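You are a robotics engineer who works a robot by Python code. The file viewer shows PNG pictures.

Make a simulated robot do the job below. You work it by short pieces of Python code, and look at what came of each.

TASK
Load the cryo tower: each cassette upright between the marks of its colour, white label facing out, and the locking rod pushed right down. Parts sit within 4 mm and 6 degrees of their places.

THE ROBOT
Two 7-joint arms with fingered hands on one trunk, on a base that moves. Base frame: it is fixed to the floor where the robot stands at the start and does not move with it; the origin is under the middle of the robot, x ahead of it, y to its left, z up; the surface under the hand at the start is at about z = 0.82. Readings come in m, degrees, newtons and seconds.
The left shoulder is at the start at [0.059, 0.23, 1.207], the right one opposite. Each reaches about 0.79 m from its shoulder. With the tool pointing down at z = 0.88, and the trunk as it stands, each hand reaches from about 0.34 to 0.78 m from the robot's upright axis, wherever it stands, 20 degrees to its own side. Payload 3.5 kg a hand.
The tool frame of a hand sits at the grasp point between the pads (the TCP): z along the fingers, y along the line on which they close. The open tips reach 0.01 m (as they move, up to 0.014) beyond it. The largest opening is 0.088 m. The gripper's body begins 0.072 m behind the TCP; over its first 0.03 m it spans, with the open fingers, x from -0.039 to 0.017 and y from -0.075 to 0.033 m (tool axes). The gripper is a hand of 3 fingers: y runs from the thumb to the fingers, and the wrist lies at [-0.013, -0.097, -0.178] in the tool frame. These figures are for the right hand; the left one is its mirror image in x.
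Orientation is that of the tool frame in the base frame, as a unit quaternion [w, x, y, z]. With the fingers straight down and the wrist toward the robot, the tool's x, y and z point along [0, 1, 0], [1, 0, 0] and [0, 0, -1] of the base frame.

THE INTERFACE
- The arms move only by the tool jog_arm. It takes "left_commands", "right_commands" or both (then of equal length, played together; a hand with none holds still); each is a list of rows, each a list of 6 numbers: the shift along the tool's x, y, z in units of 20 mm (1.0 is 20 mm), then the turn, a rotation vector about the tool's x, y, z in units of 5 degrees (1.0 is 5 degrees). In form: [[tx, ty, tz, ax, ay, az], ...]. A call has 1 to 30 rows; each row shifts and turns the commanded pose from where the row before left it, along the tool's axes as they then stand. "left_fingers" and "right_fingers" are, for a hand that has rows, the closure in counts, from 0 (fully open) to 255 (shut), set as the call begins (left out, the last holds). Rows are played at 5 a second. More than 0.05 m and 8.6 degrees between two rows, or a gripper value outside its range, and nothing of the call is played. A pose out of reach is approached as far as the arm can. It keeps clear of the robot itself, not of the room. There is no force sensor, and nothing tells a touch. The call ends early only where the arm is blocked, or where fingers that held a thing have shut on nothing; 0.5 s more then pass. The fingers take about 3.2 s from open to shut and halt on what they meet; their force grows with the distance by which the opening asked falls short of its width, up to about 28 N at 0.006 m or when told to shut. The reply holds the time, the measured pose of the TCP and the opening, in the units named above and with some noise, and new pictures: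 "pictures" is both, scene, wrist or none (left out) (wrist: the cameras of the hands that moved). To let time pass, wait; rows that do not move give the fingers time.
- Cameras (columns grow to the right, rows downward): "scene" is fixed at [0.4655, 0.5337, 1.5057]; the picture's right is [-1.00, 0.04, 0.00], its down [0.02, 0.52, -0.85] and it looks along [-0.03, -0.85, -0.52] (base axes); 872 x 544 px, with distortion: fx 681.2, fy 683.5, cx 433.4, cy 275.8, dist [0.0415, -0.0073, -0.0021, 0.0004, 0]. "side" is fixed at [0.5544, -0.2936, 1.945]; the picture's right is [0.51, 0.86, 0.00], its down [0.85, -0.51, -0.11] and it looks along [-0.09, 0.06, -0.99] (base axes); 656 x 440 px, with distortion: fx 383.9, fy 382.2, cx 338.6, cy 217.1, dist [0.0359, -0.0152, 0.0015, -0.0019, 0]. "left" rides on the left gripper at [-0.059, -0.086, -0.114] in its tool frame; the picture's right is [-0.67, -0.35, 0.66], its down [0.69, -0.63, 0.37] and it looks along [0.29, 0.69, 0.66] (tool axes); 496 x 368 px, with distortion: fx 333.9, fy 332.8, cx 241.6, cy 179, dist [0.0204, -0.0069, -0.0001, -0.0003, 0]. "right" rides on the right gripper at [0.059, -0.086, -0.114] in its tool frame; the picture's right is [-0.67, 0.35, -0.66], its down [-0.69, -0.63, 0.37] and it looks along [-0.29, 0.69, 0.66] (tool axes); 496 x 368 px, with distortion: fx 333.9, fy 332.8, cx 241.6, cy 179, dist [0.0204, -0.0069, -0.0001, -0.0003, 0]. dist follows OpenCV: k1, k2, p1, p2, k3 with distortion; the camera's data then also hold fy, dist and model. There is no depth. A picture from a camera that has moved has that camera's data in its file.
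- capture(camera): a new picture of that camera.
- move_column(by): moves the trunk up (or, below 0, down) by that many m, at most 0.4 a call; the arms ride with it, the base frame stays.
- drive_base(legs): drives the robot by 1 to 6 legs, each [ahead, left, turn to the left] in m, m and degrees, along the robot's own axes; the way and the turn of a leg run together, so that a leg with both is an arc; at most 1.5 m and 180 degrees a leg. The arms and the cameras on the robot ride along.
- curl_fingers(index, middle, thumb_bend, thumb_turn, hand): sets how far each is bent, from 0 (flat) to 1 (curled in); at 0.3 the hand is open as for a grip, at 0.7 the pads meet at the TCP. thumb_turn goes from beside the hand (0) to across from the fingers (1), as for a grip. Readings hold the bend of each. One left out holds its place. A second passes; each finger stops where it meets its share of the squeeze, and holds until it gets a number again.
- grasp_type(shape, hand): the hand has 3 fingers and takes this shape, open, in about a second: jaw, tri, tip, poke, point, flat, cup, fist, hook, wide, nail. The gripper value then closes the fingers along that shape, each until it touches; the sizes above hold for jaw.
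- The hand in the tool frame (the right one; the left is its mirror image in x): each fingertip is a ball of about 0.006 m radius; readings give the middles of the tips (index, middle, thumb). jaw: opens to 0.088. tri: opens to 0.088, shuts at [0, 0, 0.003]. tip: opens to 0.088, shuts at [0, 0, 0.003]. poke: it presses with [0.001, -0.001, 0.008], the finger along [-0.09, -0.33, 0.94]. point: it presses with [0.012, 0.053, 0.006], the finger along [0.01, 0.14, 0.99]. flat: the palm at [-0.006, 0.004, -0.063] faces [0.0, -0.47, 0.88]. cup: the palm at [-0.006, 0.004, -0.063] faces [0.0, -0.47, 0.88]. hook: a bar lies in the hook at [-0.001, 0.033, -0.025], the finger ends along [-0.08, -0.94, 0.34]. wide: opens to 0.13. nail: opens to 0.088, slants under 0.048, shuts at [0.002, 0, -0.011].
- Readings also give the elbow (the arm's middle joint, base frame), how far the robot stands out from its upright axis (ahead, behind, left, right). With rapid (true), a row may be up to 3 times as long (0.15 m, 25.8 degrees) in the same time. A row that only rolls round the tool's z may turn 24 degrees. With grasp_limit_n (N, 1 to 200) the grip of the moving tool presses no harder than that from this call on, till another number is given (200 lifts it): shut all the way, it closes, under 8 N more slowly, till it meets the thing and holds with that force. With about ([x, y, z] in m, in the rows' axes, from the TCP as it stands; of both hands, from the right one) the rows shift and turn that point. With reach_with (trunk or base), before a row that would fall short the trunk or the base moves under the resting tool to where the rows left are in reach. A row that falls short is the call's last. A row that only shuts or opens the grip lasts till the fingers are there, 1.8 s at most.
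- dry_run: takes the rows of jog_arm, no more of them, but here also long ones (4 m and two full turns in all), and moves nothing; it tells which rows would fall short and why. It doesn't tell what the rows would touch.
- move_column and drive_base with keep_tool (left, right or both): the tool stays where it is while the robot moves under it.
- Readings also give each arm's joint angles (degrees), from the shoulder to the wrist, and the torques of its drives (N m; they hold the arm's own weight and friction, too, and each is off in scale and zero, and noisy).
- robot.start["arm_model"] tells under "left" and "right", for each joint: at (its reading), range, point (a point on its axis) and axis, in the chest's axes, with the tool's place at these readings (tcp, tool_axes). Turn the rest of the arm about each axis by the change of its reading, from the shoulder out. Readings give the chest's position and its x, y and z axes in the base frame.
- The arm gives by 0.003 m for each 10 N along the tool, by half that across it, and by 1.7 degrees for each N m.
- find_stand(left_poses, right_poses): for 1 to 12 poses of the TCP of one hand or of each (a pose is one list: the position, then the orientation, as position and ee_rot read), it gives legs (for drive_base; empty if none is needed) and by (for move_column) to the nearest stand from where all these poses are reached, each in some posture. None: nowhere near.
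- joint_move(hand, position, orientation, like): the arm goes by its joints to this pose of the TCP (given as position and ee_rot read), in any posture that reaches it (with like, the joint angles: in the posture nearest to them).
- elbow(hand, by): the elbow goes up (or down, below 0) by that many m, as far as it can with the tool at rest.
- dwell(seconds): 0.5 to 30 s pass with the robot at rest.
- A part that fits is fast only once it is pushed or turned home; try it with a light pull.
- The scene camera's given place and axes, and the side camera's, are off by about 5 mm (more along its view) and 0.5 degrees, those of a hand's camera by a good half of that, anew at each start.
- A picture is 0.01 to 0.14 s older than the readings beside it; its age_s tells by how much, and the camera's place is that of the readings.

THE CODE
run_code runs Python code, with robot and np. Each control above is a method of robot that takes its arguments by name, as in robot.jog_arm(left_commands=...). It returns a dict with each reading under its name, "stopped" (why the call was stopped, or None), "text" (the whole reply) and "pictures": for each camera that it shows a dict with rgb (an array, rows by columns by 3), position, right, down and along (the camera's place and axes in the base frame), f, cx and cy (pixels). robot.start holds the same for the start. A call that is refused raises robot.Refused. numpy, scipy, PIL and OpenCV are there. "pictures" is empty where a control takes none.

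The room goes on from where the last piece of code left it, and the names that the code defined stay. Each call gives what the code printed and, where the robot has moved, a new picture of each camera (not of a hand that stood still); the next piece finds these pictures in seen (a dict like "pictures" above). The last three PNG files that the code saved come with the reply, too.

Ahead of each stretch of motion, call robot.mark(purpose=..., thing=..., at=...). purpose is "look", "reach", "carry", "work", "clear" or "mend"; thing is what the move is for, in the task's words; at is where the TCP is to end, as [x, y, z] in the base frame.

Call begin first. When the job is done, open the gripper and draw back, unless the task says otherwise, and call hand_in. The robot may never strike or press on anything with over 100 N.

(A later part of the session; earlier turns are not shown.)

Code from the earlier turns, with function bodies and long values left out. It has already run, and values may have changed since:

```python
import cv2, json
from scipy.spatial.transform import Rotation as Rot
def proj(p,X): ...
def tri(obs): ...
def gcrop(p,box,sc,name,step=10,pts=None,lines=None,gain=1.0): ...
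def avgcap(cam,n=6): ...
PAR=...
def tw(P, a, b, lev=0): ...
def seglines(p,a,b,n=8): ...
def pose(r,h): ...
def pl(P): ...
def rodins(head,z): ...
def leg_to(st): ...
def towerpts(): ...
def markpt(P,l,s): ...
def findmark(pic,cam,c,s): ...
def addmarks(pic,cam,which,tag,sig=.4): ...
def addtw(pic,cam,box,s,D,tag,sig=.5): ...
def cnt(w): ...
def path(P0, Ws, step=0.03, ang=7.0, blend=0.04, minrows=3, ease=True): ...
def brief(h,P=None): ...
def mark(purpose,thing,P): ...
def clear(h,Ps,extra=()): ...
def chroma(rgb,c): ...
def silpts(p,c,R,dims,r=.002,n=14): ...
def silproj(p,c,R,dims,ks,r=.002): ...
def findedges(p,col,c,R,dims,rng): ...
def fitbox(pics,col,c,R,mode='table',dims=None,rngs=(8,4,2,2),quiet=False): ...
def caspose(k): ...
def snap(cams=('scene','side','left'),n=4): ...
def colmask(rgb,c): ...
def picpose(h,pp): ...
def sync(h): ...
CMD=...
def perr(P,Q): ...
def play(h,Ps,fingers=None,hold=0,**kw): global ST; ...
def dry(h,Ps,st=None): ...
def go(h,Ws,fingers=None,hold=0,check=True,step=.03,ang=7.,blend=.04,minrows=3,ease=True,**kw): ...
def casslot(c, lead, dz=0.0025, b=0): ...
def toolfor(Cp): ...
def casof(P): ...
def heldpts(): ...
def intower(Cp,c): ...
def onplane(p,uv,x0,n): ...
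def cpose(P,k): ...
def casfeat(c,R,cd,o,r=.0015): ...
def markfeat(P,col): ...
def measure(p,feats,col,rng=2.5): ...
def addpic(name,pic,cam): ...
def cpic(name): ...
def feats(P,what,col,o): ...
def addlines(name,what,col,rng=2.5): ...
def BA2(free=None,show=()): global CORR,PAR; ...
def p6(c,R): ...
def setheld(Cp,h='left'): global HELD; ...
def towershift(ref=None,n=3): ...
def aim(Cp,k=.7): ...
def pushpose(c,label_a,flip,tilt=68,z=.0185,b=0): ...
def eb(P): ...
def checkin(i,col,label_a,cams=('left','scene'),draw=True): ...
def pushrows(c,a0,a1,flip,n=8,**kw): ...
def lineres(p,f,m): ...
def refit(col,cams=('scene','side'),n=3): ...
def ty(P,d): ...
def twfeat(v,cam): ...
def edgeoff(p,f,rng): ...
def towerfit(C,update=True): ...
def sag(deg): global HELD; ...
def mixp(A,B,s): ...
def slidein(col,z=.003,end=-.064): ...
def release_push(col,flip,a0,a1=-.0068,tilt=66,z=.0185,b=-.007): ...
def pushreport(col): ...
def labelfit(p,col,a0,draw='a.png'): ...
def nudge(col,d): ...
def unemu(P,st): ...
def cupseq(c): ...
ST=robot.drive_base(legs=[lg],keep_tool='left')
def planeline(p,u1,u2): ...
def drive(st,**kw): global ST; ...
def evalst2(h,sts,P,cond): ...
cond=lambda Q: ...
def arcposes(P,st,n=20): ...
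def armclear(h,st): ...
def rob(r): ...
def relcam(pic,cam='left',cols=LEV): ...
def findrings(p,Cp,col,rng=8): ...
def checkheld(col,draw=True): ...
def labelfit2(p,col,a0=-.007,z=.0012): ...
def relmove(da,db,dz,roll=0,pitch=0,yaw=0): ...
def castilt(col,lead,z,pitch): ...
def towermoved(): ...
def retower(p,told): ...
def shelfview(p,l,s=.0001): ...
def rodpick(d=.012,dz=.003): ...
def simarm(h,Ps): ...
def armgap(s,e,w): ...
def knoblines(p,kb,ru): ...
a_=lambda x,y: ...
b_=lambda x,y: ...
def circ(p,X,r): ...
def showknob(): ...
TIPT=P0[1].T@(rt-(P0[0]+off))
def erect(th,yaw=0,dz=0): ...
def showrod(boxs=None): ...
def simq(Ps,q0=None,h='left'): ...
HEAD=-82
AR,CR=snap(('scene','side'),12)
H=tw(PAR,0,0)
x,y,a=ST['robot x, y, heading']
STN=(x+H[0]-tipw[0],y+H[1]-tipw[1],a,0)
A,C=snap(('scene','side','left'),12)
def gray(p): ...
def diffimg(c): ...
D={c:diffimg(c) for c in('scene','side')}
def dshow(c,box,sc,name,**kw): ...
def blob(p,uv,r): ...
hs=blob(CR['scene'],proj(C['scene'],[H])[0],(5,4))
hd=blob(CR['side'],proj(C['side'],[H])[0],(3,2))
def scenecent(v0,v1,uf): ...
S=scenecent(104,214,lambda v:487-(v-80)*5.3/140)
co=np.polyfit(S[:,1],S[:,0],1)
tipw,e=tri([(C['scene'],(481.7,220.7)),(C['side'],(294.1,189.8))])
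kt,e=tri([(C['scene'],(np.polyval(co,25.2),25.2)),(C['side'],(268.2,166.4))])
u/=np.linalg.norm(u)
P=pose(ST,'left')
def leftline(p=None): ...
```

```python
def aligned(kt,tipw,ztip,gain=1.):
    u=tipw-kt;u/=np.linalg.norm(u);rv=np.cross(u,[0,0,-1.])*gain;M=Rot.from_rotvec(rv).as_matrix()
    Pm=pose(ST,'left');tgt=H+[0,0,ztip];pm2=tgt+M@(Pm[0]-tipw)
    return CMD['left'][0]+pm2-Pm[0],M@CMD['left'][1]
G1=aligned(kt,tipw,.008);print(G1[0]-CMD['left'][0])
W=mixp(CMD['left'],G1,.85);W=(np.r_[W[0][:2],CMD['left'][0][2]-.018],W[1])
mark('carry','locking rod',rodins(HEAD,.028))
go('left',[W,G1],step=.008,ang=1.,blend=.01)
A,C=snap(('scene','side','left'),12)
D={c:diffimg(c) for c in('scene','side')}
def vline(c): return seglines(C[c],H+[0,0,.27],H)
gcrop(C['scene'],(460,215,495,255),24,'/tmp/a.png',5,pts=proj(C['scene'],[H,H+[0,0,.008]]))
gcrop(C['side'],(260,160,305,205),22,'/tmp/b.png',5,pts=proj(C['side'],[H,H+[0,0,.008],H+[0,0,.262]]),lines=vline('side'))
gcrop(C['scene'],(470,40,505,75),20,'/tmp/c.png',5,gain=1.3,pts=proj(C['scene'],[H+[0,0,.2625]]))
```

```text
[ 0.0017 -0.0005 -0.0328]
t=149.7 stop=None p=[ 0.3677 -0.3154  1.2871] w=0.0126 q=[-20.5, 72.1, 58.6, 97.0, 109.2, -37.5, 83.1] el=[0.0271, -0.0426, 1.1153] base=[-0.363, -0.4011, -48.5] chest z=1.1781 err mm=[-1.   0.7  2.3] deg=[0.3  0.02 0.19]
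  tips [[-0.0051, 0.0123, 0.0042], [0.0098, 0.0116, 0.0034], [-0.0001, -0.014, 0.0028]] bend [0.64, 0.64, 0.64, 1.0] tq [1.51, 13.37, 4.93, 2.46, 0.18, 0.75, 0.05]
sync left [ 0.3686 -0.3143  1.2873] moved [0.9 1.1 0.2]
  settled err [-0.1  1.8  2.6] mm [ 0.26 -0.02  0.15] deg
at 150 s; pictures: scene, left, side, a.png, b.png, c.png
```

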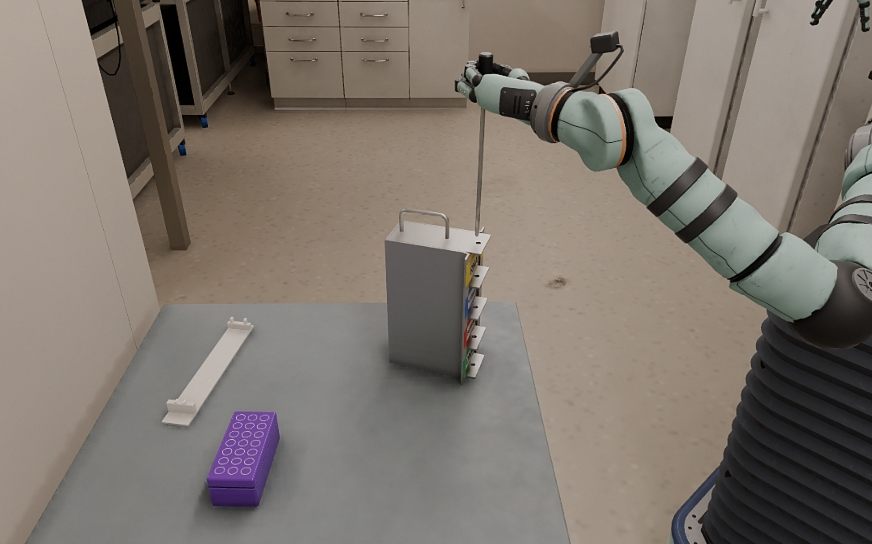

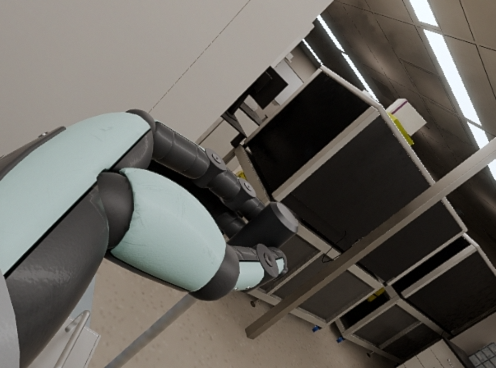

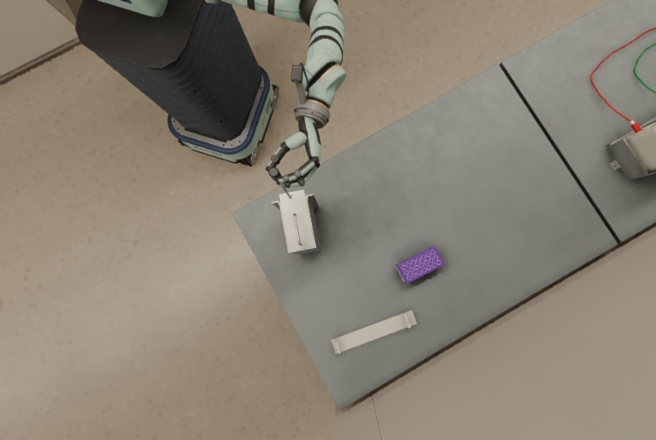

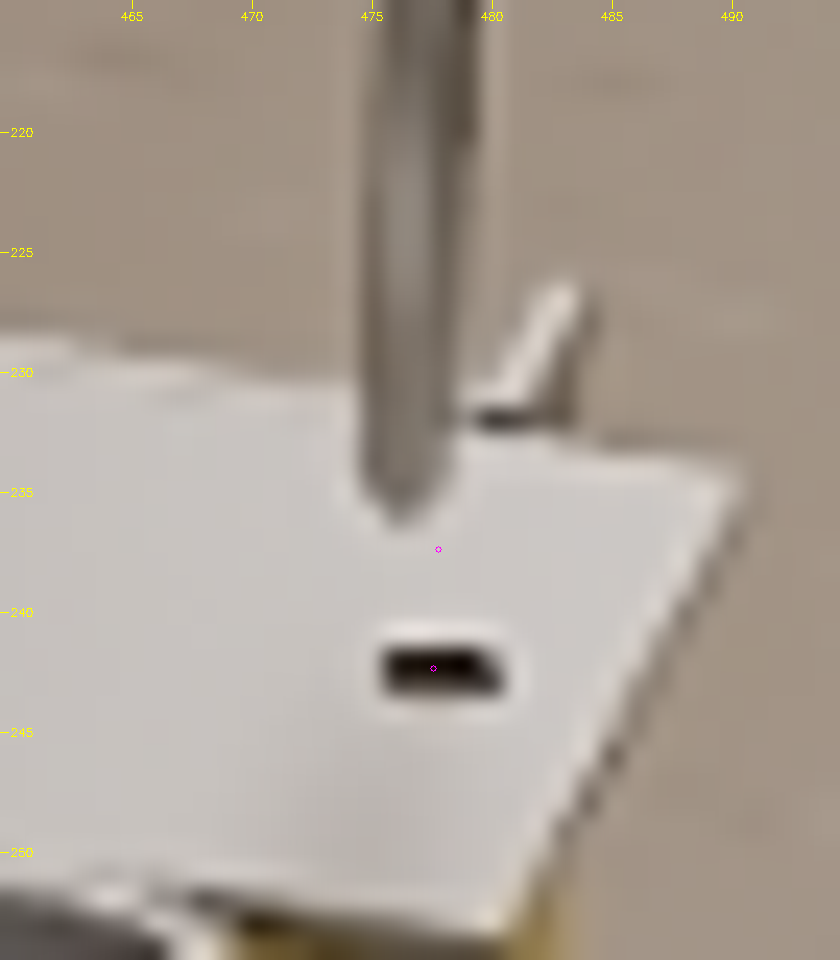

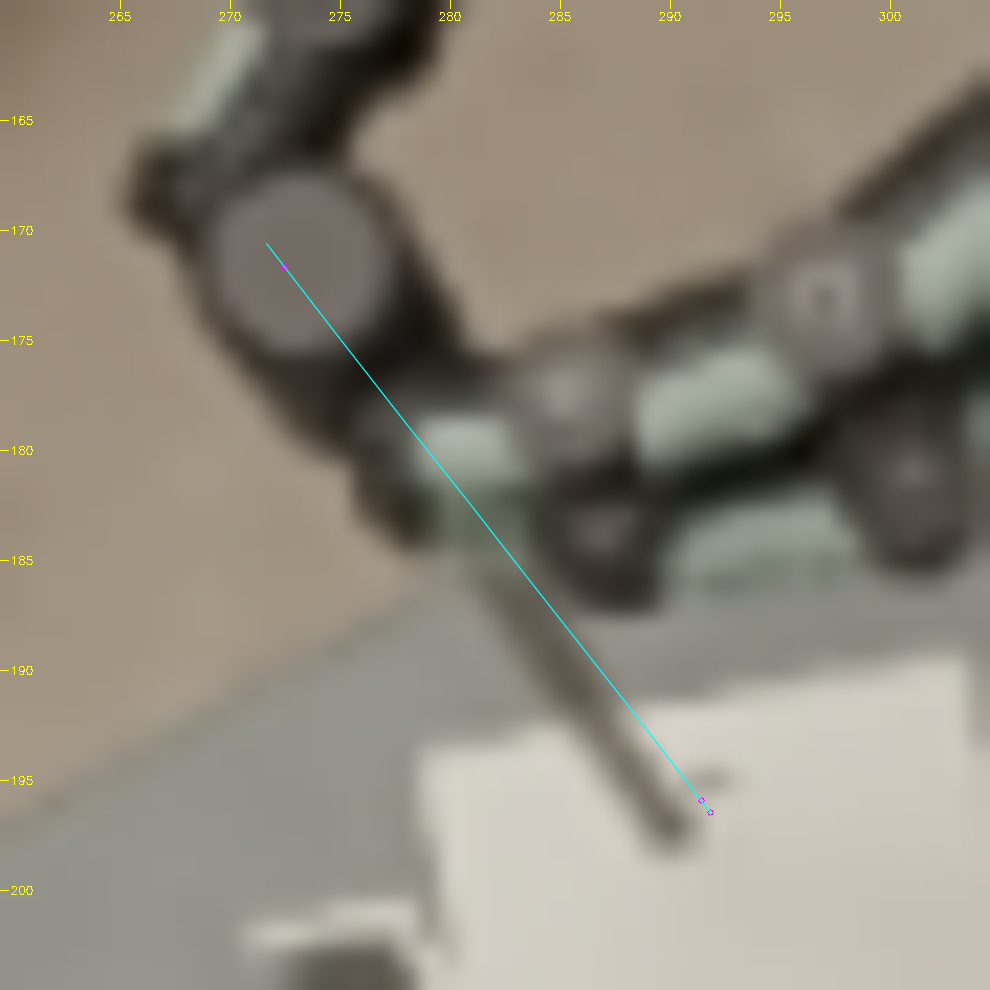

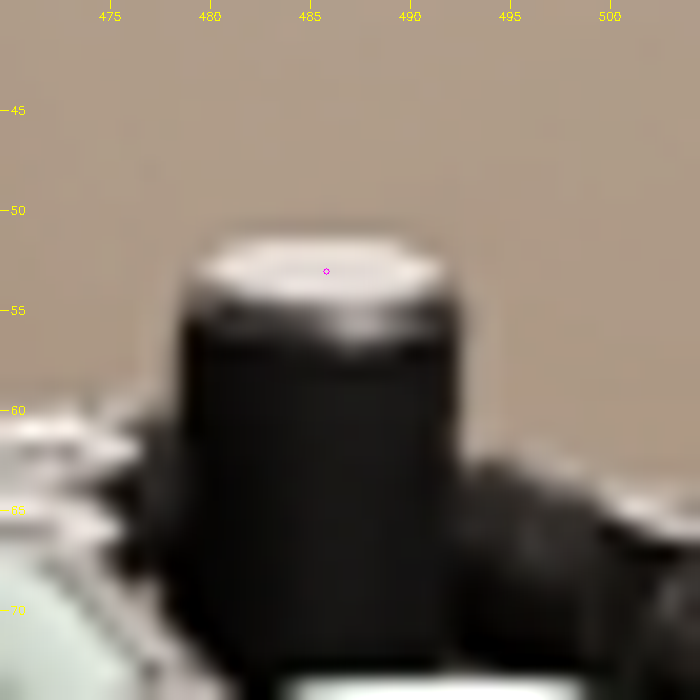

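```python
H=tw(PAR,0,0)+[-.0004,-.0002,0]
tipw,e=tri([(C['scene'],(476.2,236.7)),(C['side'],(290.3,197.8))]);print((tipw-H)*1000,e)
kt,e=tri([(C['scene'],(485.6,53.0)),(C['side'],(273.3,171.5))]);print((kt-H)*1000,e)
G1=aligned(kt,tipw,.0025);G1=mixp(CMD['left'],G1,.9);print(G1[0]-CMD['left'][0])
go('left',[G1],step=.004,ang=.4)
def look(zt):
    global A,C
    A,C=snap(('scene','side','left'),10)
    gcrop(C['scene'],(460,215,495,255),24,'/tmp/a.png',5,pts=proj(C['scene'],[H,H+[0,0,zt]]))
    gcrop(C['side'],(260,160,305,205),22,'/tmp/b.png',5,pts=proj(C['side'],[H,H+[0,0,zt+.2545]]),lines=vline('side'))
    u,v=proj(C['scene'],[H+[0,0,zt+.2545]])[0].astype(int)
    gcrop(C['scene'],(u-17,v-12,u+18,v+23),20,'/tmp/c.png',5,gain=1.3,pts=proj(C['scene'],[H+[0,0,zt+.2545]]))
look(.003)
```

```text
[ 2.4821 -4.3706  6.6327] [0.0003, 0.0003]
[  1.0004   1.6352 262.8613] [0.0002, 0.0002]
[-0.001  -0.0011 -0.0036]
t=151.0 stop=None p=[ 0.3662 -0.3169  1.2821] w=0.0126 q=[-21.2, 72.1, 58.6, 97.8, 108.2, -37.5, 83.6] el=[0.0232, -0.04, 1.1192] base=[-0.363, -0.4011, -48.5] chest z=1.178 err mm=[-1.5  0.3  0.9] deg=[ 0.19 -0.27  0.25]
  tips [[-0.0051, 0.0123, 0.0042], [0.0098, 0.0116, 0.0034], [-0.0001, -0.014, 0.0028]] bend [0.64, 0.64, 0.64, 1.0] tq [1.41, 12.08, 5.28, 2.41, 0.25, 0.76, -0.02]
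sync left [ 0.3677 -0.3159  1.2824] moved [1.5 1.  0.3]
  settled err [0.  1.3 1.2] mm [ 0.09 -0.26  0.2 ] deg
at 151 s; pictures: scene, left, side, a.png, b.png, c.png
```

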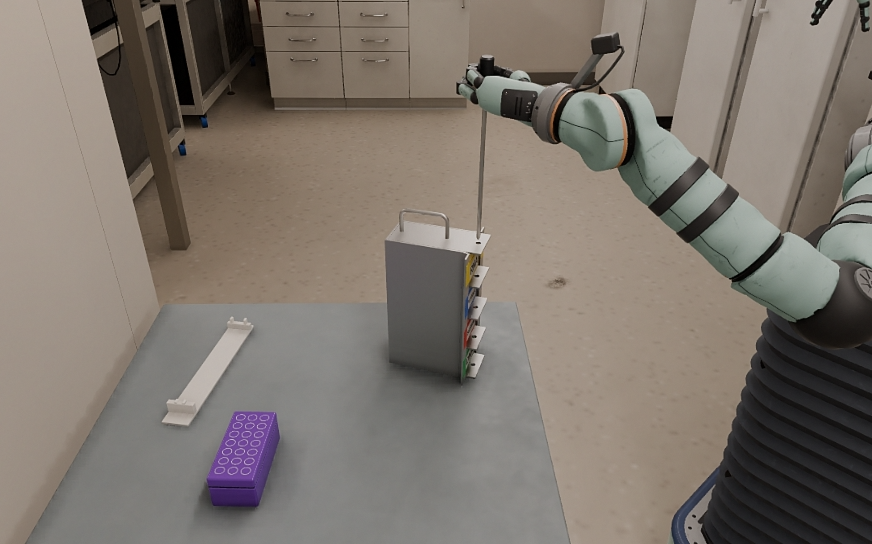

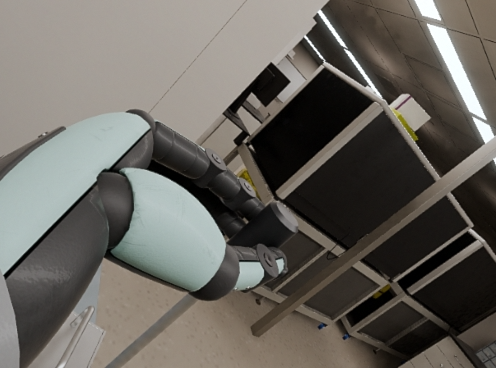

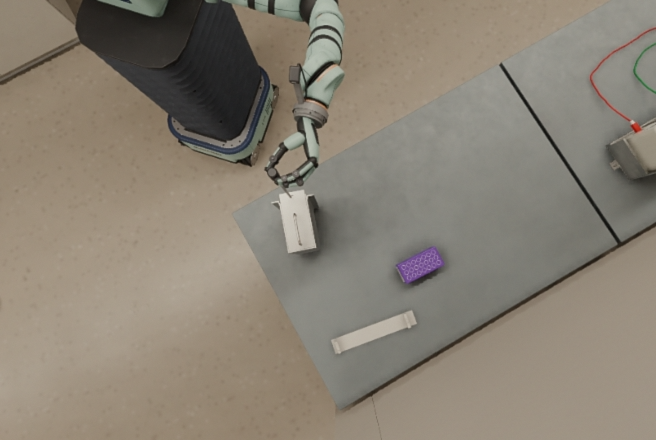

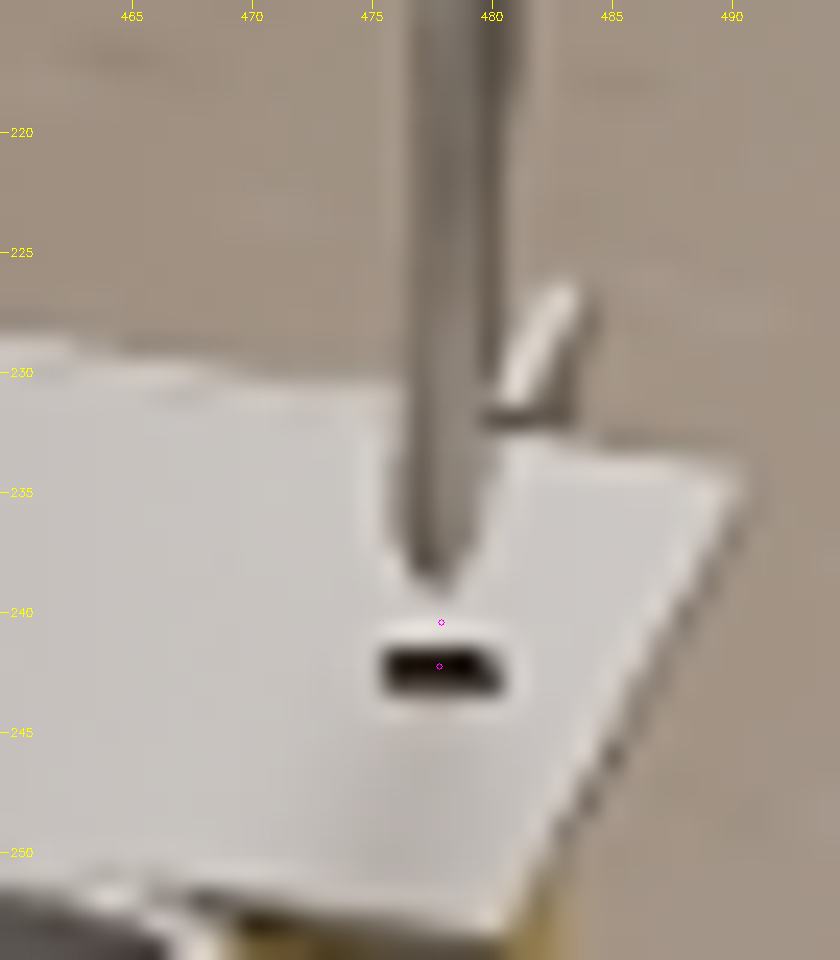

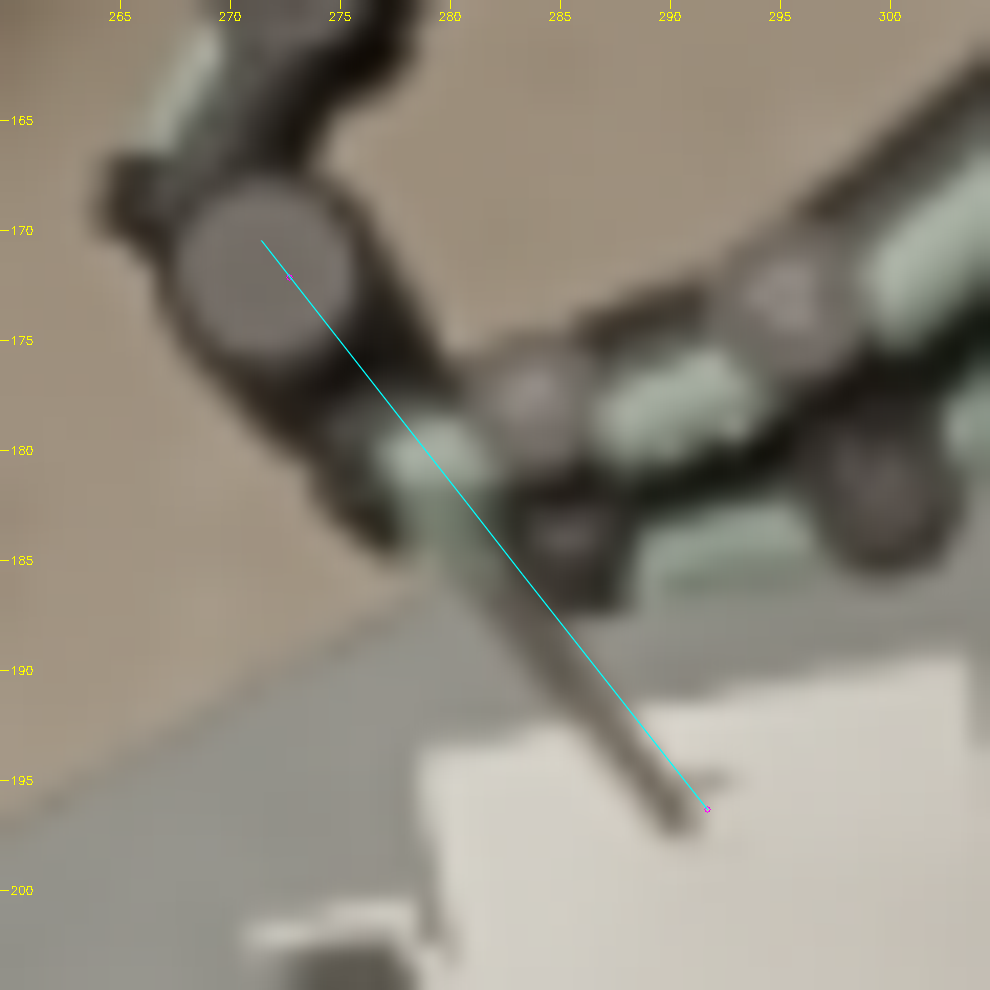

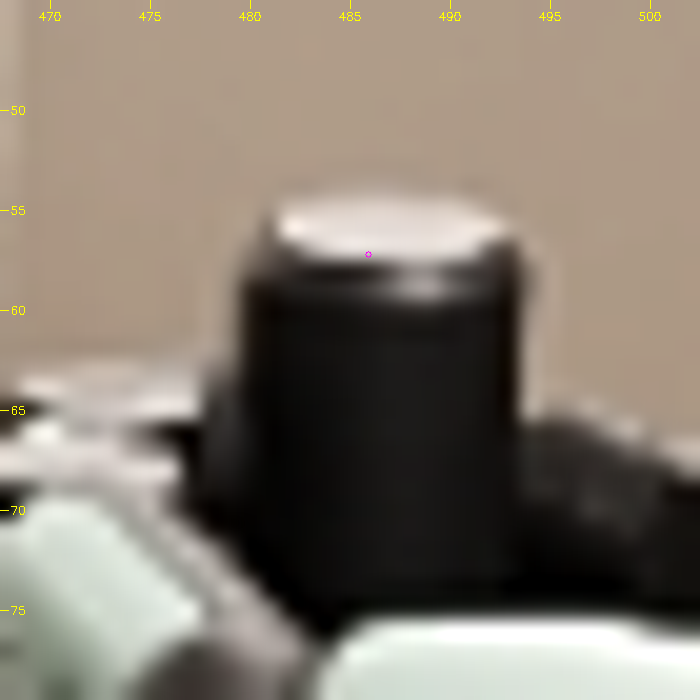

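```python
tipw,e=tri([(C['scene'],(477.6,239.3)),(C['side'],(290.6,197.1))]);print((tipw-H)*1000,e)
kt,e=tri([(C['scene'],(486.8,56.0)),(C['side'],(271.6,171.8))]);print((kt-H)*1000,e)
p,R=CMD['left'];d=np.array([-.0002,.0026,0])
play('left',[(p+d*.6+[0,0,-.0003],R),(p+d+[0,0,-.0012],R),(p+d+[0,0,-.003],R)])
look(.000)
```

```text
[ 0.5594 -3.0172  3.0969] [0.0004, 0.0004]
[ -1.1158  -1.2727 258.6309] [0.0, 0.0]
t=151.9 stop=None p=[ 0.3659 -0.3141  1.2796] w=0.0126 q=[-20.9, 71.6, 58.5, 97.6, 108.8, -37.7, 82.6] el=[0.0271, -0.0393, 1.1154] base=[-0.363, -0.4011, -48.5] chest z=1.178 err mm=[-1.6  0.5  1.4] deg=[ 0.07 -0.16  0.24]
  tips [[-0.0051, 0.0123, 0.0042], [0.0098, 0.0116, 0.0034], [-0.0001, -0.014, 0.0028]] bend [0.64, 0.64, 0.64, 1.0] tq [1.59, 12.51, 5.1, 2.43, 0.17, 0.75, 0.0]
sync left [ 0.3675 -0.3135  1.2806] moved [1.6 0.6 1. ]
  settled err [-0.   1.1  2.5] mm [ 0.14 -0.25  0.18] deg
at 152 s; pictures: scene, left, side, a.png, b.png, c.png
```

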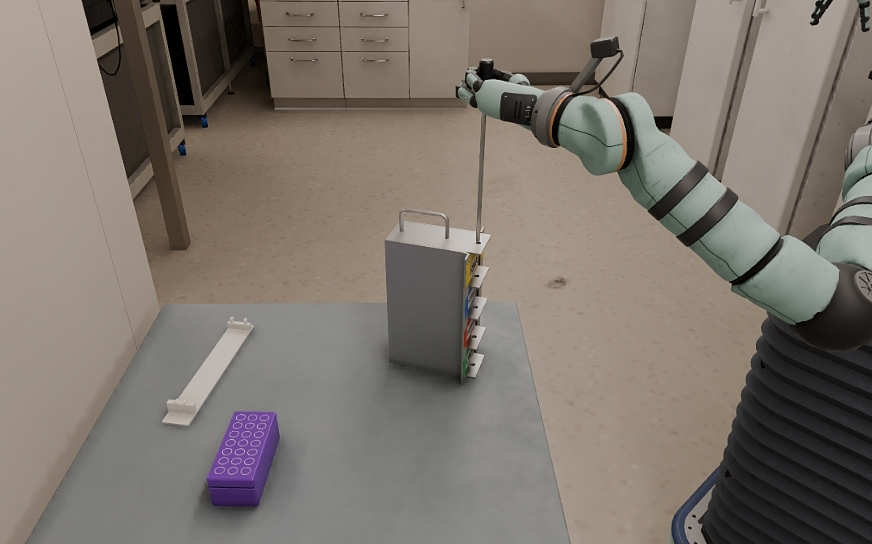

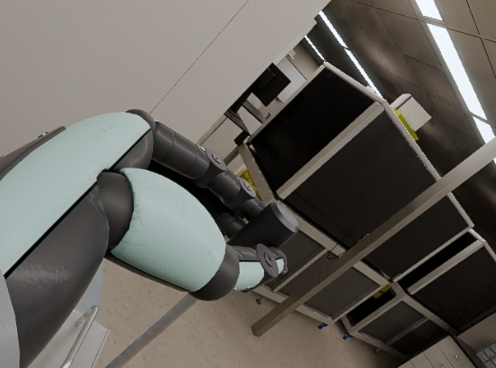

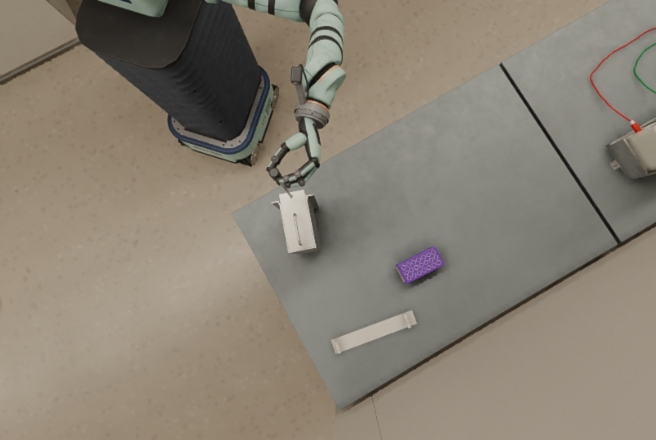

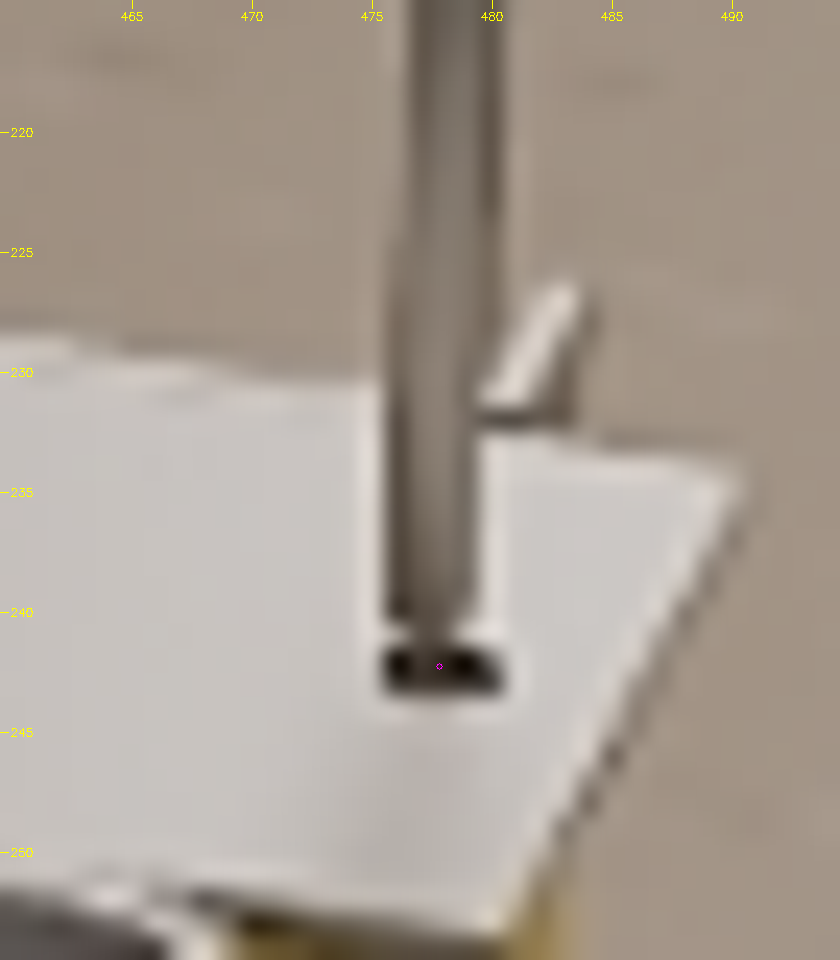

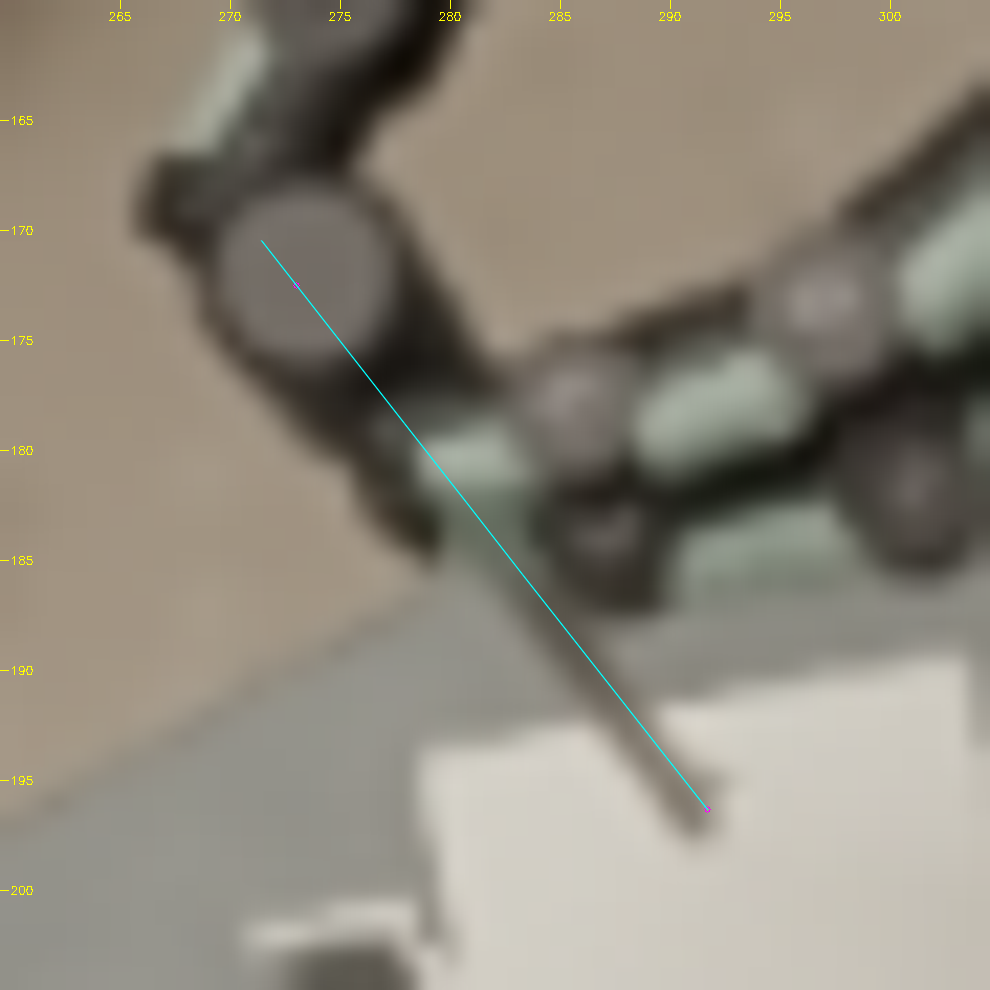

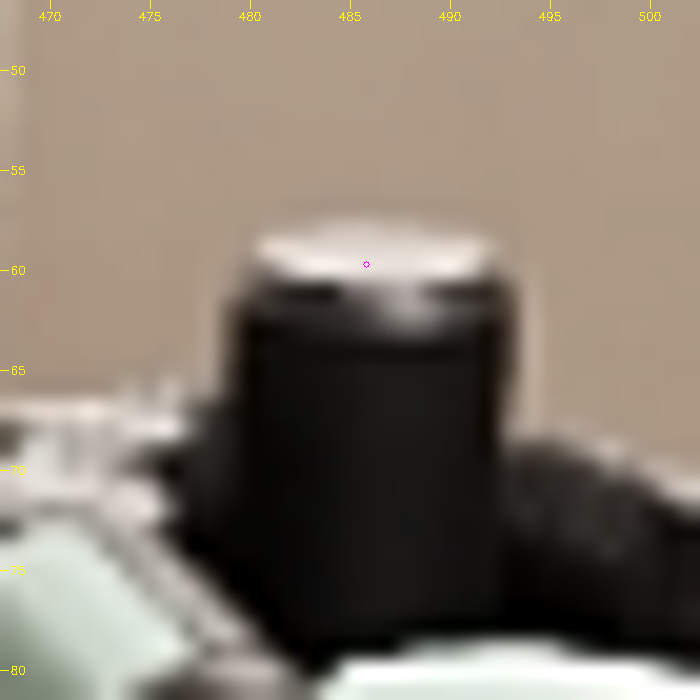

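```python
LREF=A['left'];SREF=A['scene']
def knobslip():
    a=cv2.cvtColor(LREF['rgb'],cv2.COLOR_RGB2GRAY).astype(float);b=cv2.cvtColor(avgcap('left',3)['rgb'],cv2.COLOR_RGB2GRAY).astype(float);out=[]
    for g in(a,b):
        w=g[195:235,268:302];m=w>.75*np.percentile(g[208:222,281:292],70);n,lab=cv2.connectedComponents(m.astype(np.uint8));k=np.bincount(lab[13:27,13:24][m[13:27,13:24]]).argmax();yy,xx=np.nonzero(lab==k);out.append([xx.mean(),yy.mean(),len(xx)])
    print('  knob top in hand camera',np.round(out,1).tolist());return np.array(out)
Z0=CMD['left'][0][2]-.0008   # commanded z at which the tip is level with the top plate
XY=CMD['left'][0][:2]+[-.0004,.0004];RI=CMD['left'][1]
def at(depth): return np.r_[XY,Z0-depth],RI
mark('work','locking rod',at(.21))
play('left',[at(d) for d in(.001,.0035,.0065)])
knobslip();towershift(SREF);look(-.0065)
```

```text
t=152.9 stop=None p=[ 0.3656 -0.3159  1.274 ] w=0.0125 q=[-20.7, 70.8, 57.9, 97.8, 108.8, -37.5, 81.9] el=[0.0247, -0.039, 1.1091] base=[-0.363, -0.4011, -48.5] chest z=1.1781 err mm=[-1.5 -1.7  3.1] deg=[ 0.07 -0.16  0.24]
  tips [[-0.0051, 0.0123, 0.0042], [0.0098, 0.0116, 0.0034], [-0.0001, -0.014, 0.0028]] bend [0.64, 0.64, 0.64, 1.0] tq [1.91, 13.3, 5.0, 2.0, 0.18, 0.74, -0.03]
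sync left [ 0.3672 -0.3133  1.2745] moved [1.6 2.6 0.5]
  settled err [0.1 0.8 3.6] mm [ 0.06 -0.23  0.2 ] deg
  knob top in hand camera [[20.1, 21.4, 381.0], [20.3, 21.2, 386.0]]
  tower shift px [[-0.02, 0.02, 1.0], [0.02, -0.02, 1.0]]
at 153 s; pictures: scene, left, side, a.png, b.png, c.png
```

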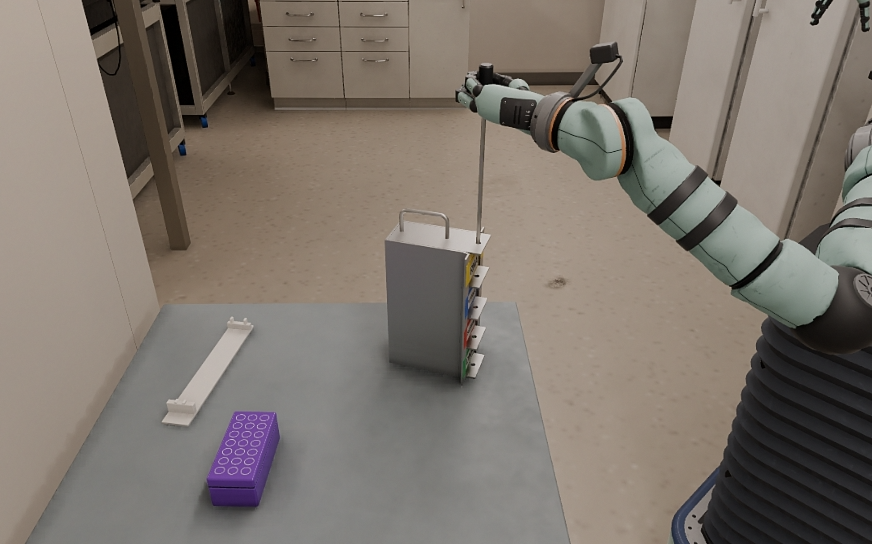

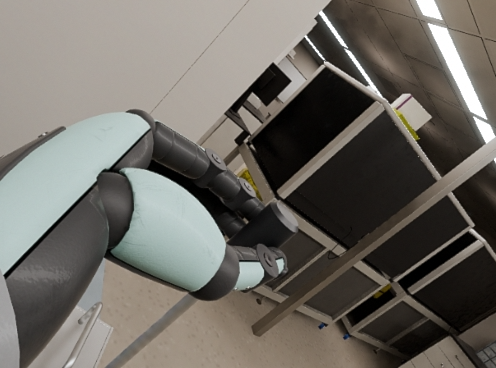

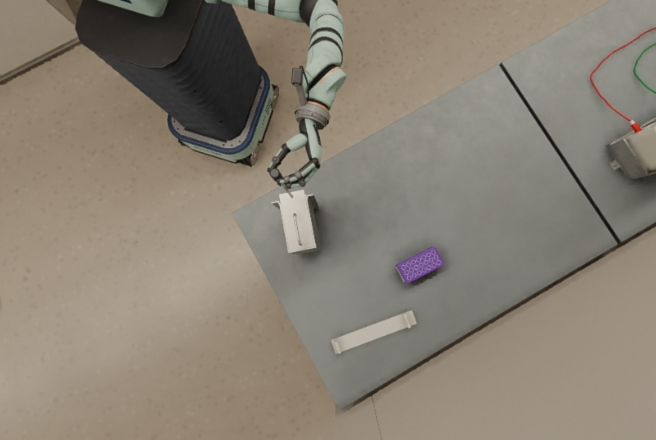

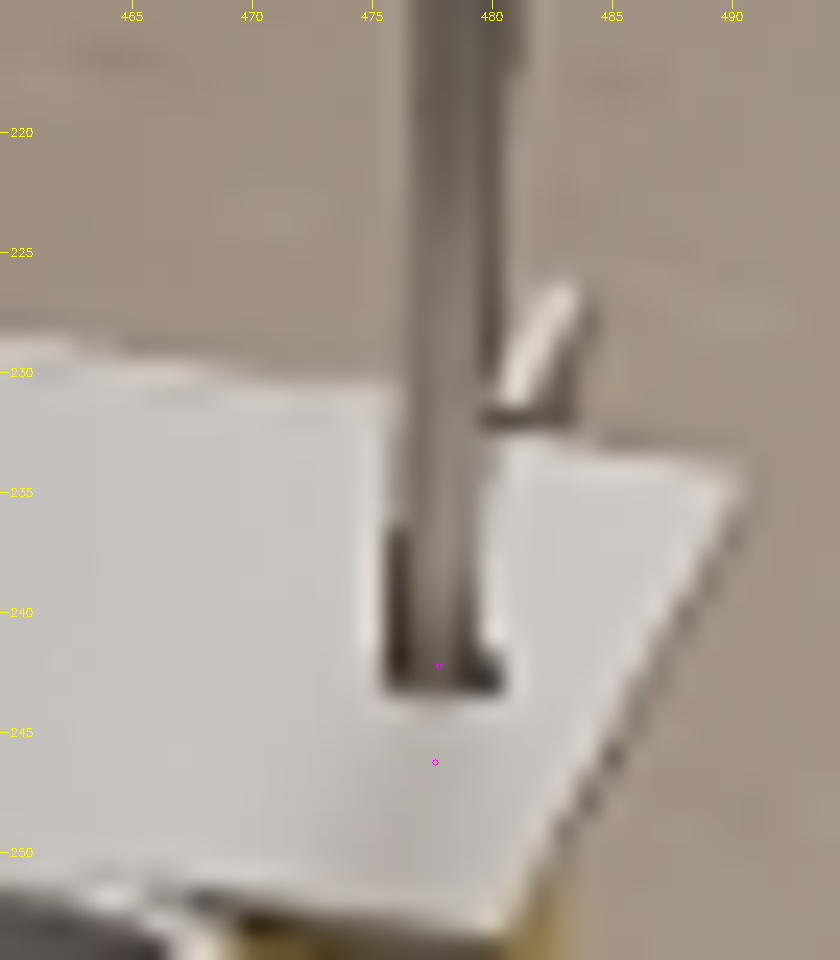

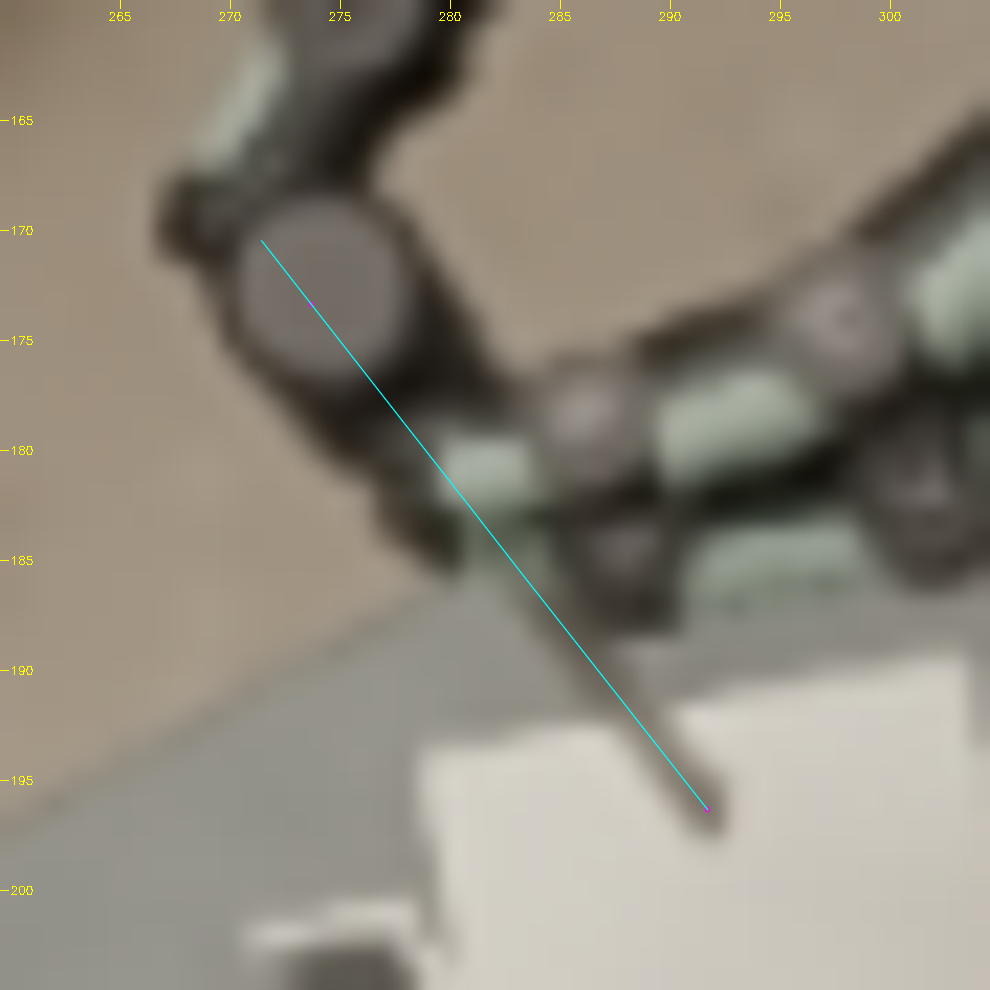

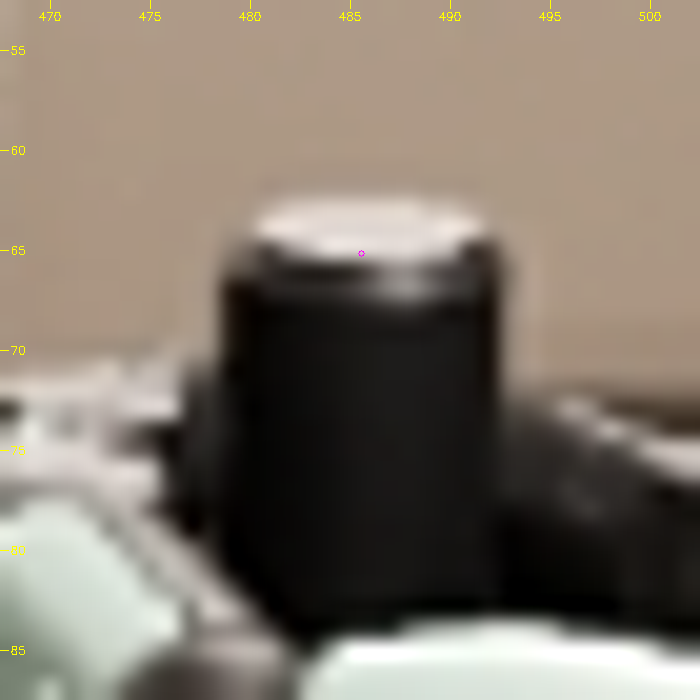

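```python
Z0-=.002;XY=XY+[.0001,-.0008]
go('left',[at(.053)],step=.01)
def look2(dep):
    global A,C
    knobslip();towershift(SREF)
    A,C=snap(('scene','side','left'),10)
    Hs=[H-[0,0,.0552*k] for k in range(5)];u,v=proj(C['scene'],[H-[0,0,dep]])[0].astype(int)
    gcrop(C['scene'],(u-18,v-25,u+18,v+15),24,'/tmp/a.png',5,pts=proj(C['scene'],Hs),gain=1.2)
    K=H+[0,0,.2545-dep];u,v=proj(C['side'],[K])[0].astype(int)
    gcrop(C['side'],(u-15,v-15,u+30,v+30),22,'/tmp/b.png',5,pts=proj(C['side'],[H,K]),lines=vline('side'))
    u,v=proj(C['scene'],[K])[0].astype(int)
    gcrop(C['scene'],(u-17,v-12,u+18,v+23),20,'/tmp/c.png',5,gain=1.3,pts=proj(C['scene'],[K]))
look2(.053)
```

```text
t=154.6 stop=None p=[ 0.3652 -0.3153  1.224 ] w=0.0125 q=[-18.8, 64.4, 53.4, 100.0, 107.7, -35.2, 76.0] el=[0.0097, -0.0443, 1.0757] base=[-0.363, -0.4011, -48.5] chest z=1.1781 err mm=[-2.  -0.3  1.6] deg=[ 0.07 -0.16  0.24]
  tips [[-0.0051, 0.0123, 0.0042], [0.0098, 0.0116, 0.0034], [-0.0001, -0.014, 0.0028]] bend [0.64, 0.64, 0.64, 1.0] tq [2.09, 12.2, 5.02, 2.72, 0.34, 0.68, 0.01]
sync left [ 0.3665 -0.3147  1.227 ] moved [1.3 0.6 3. ]
  settled err [-0.7  0.2  4.6] mm [ 0.03 -0.33  0.11] deg
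  knob top in hand camera [[20.1, 21.4, 381.0], [19.8, 16.4, 561.0]]
  tower shift px [[-0.08, -0.01, 1.0], [0.28, 0.04, 1.0]]
at 155 s; pictures: scene, left, side, a.png, b.png, c.png
```

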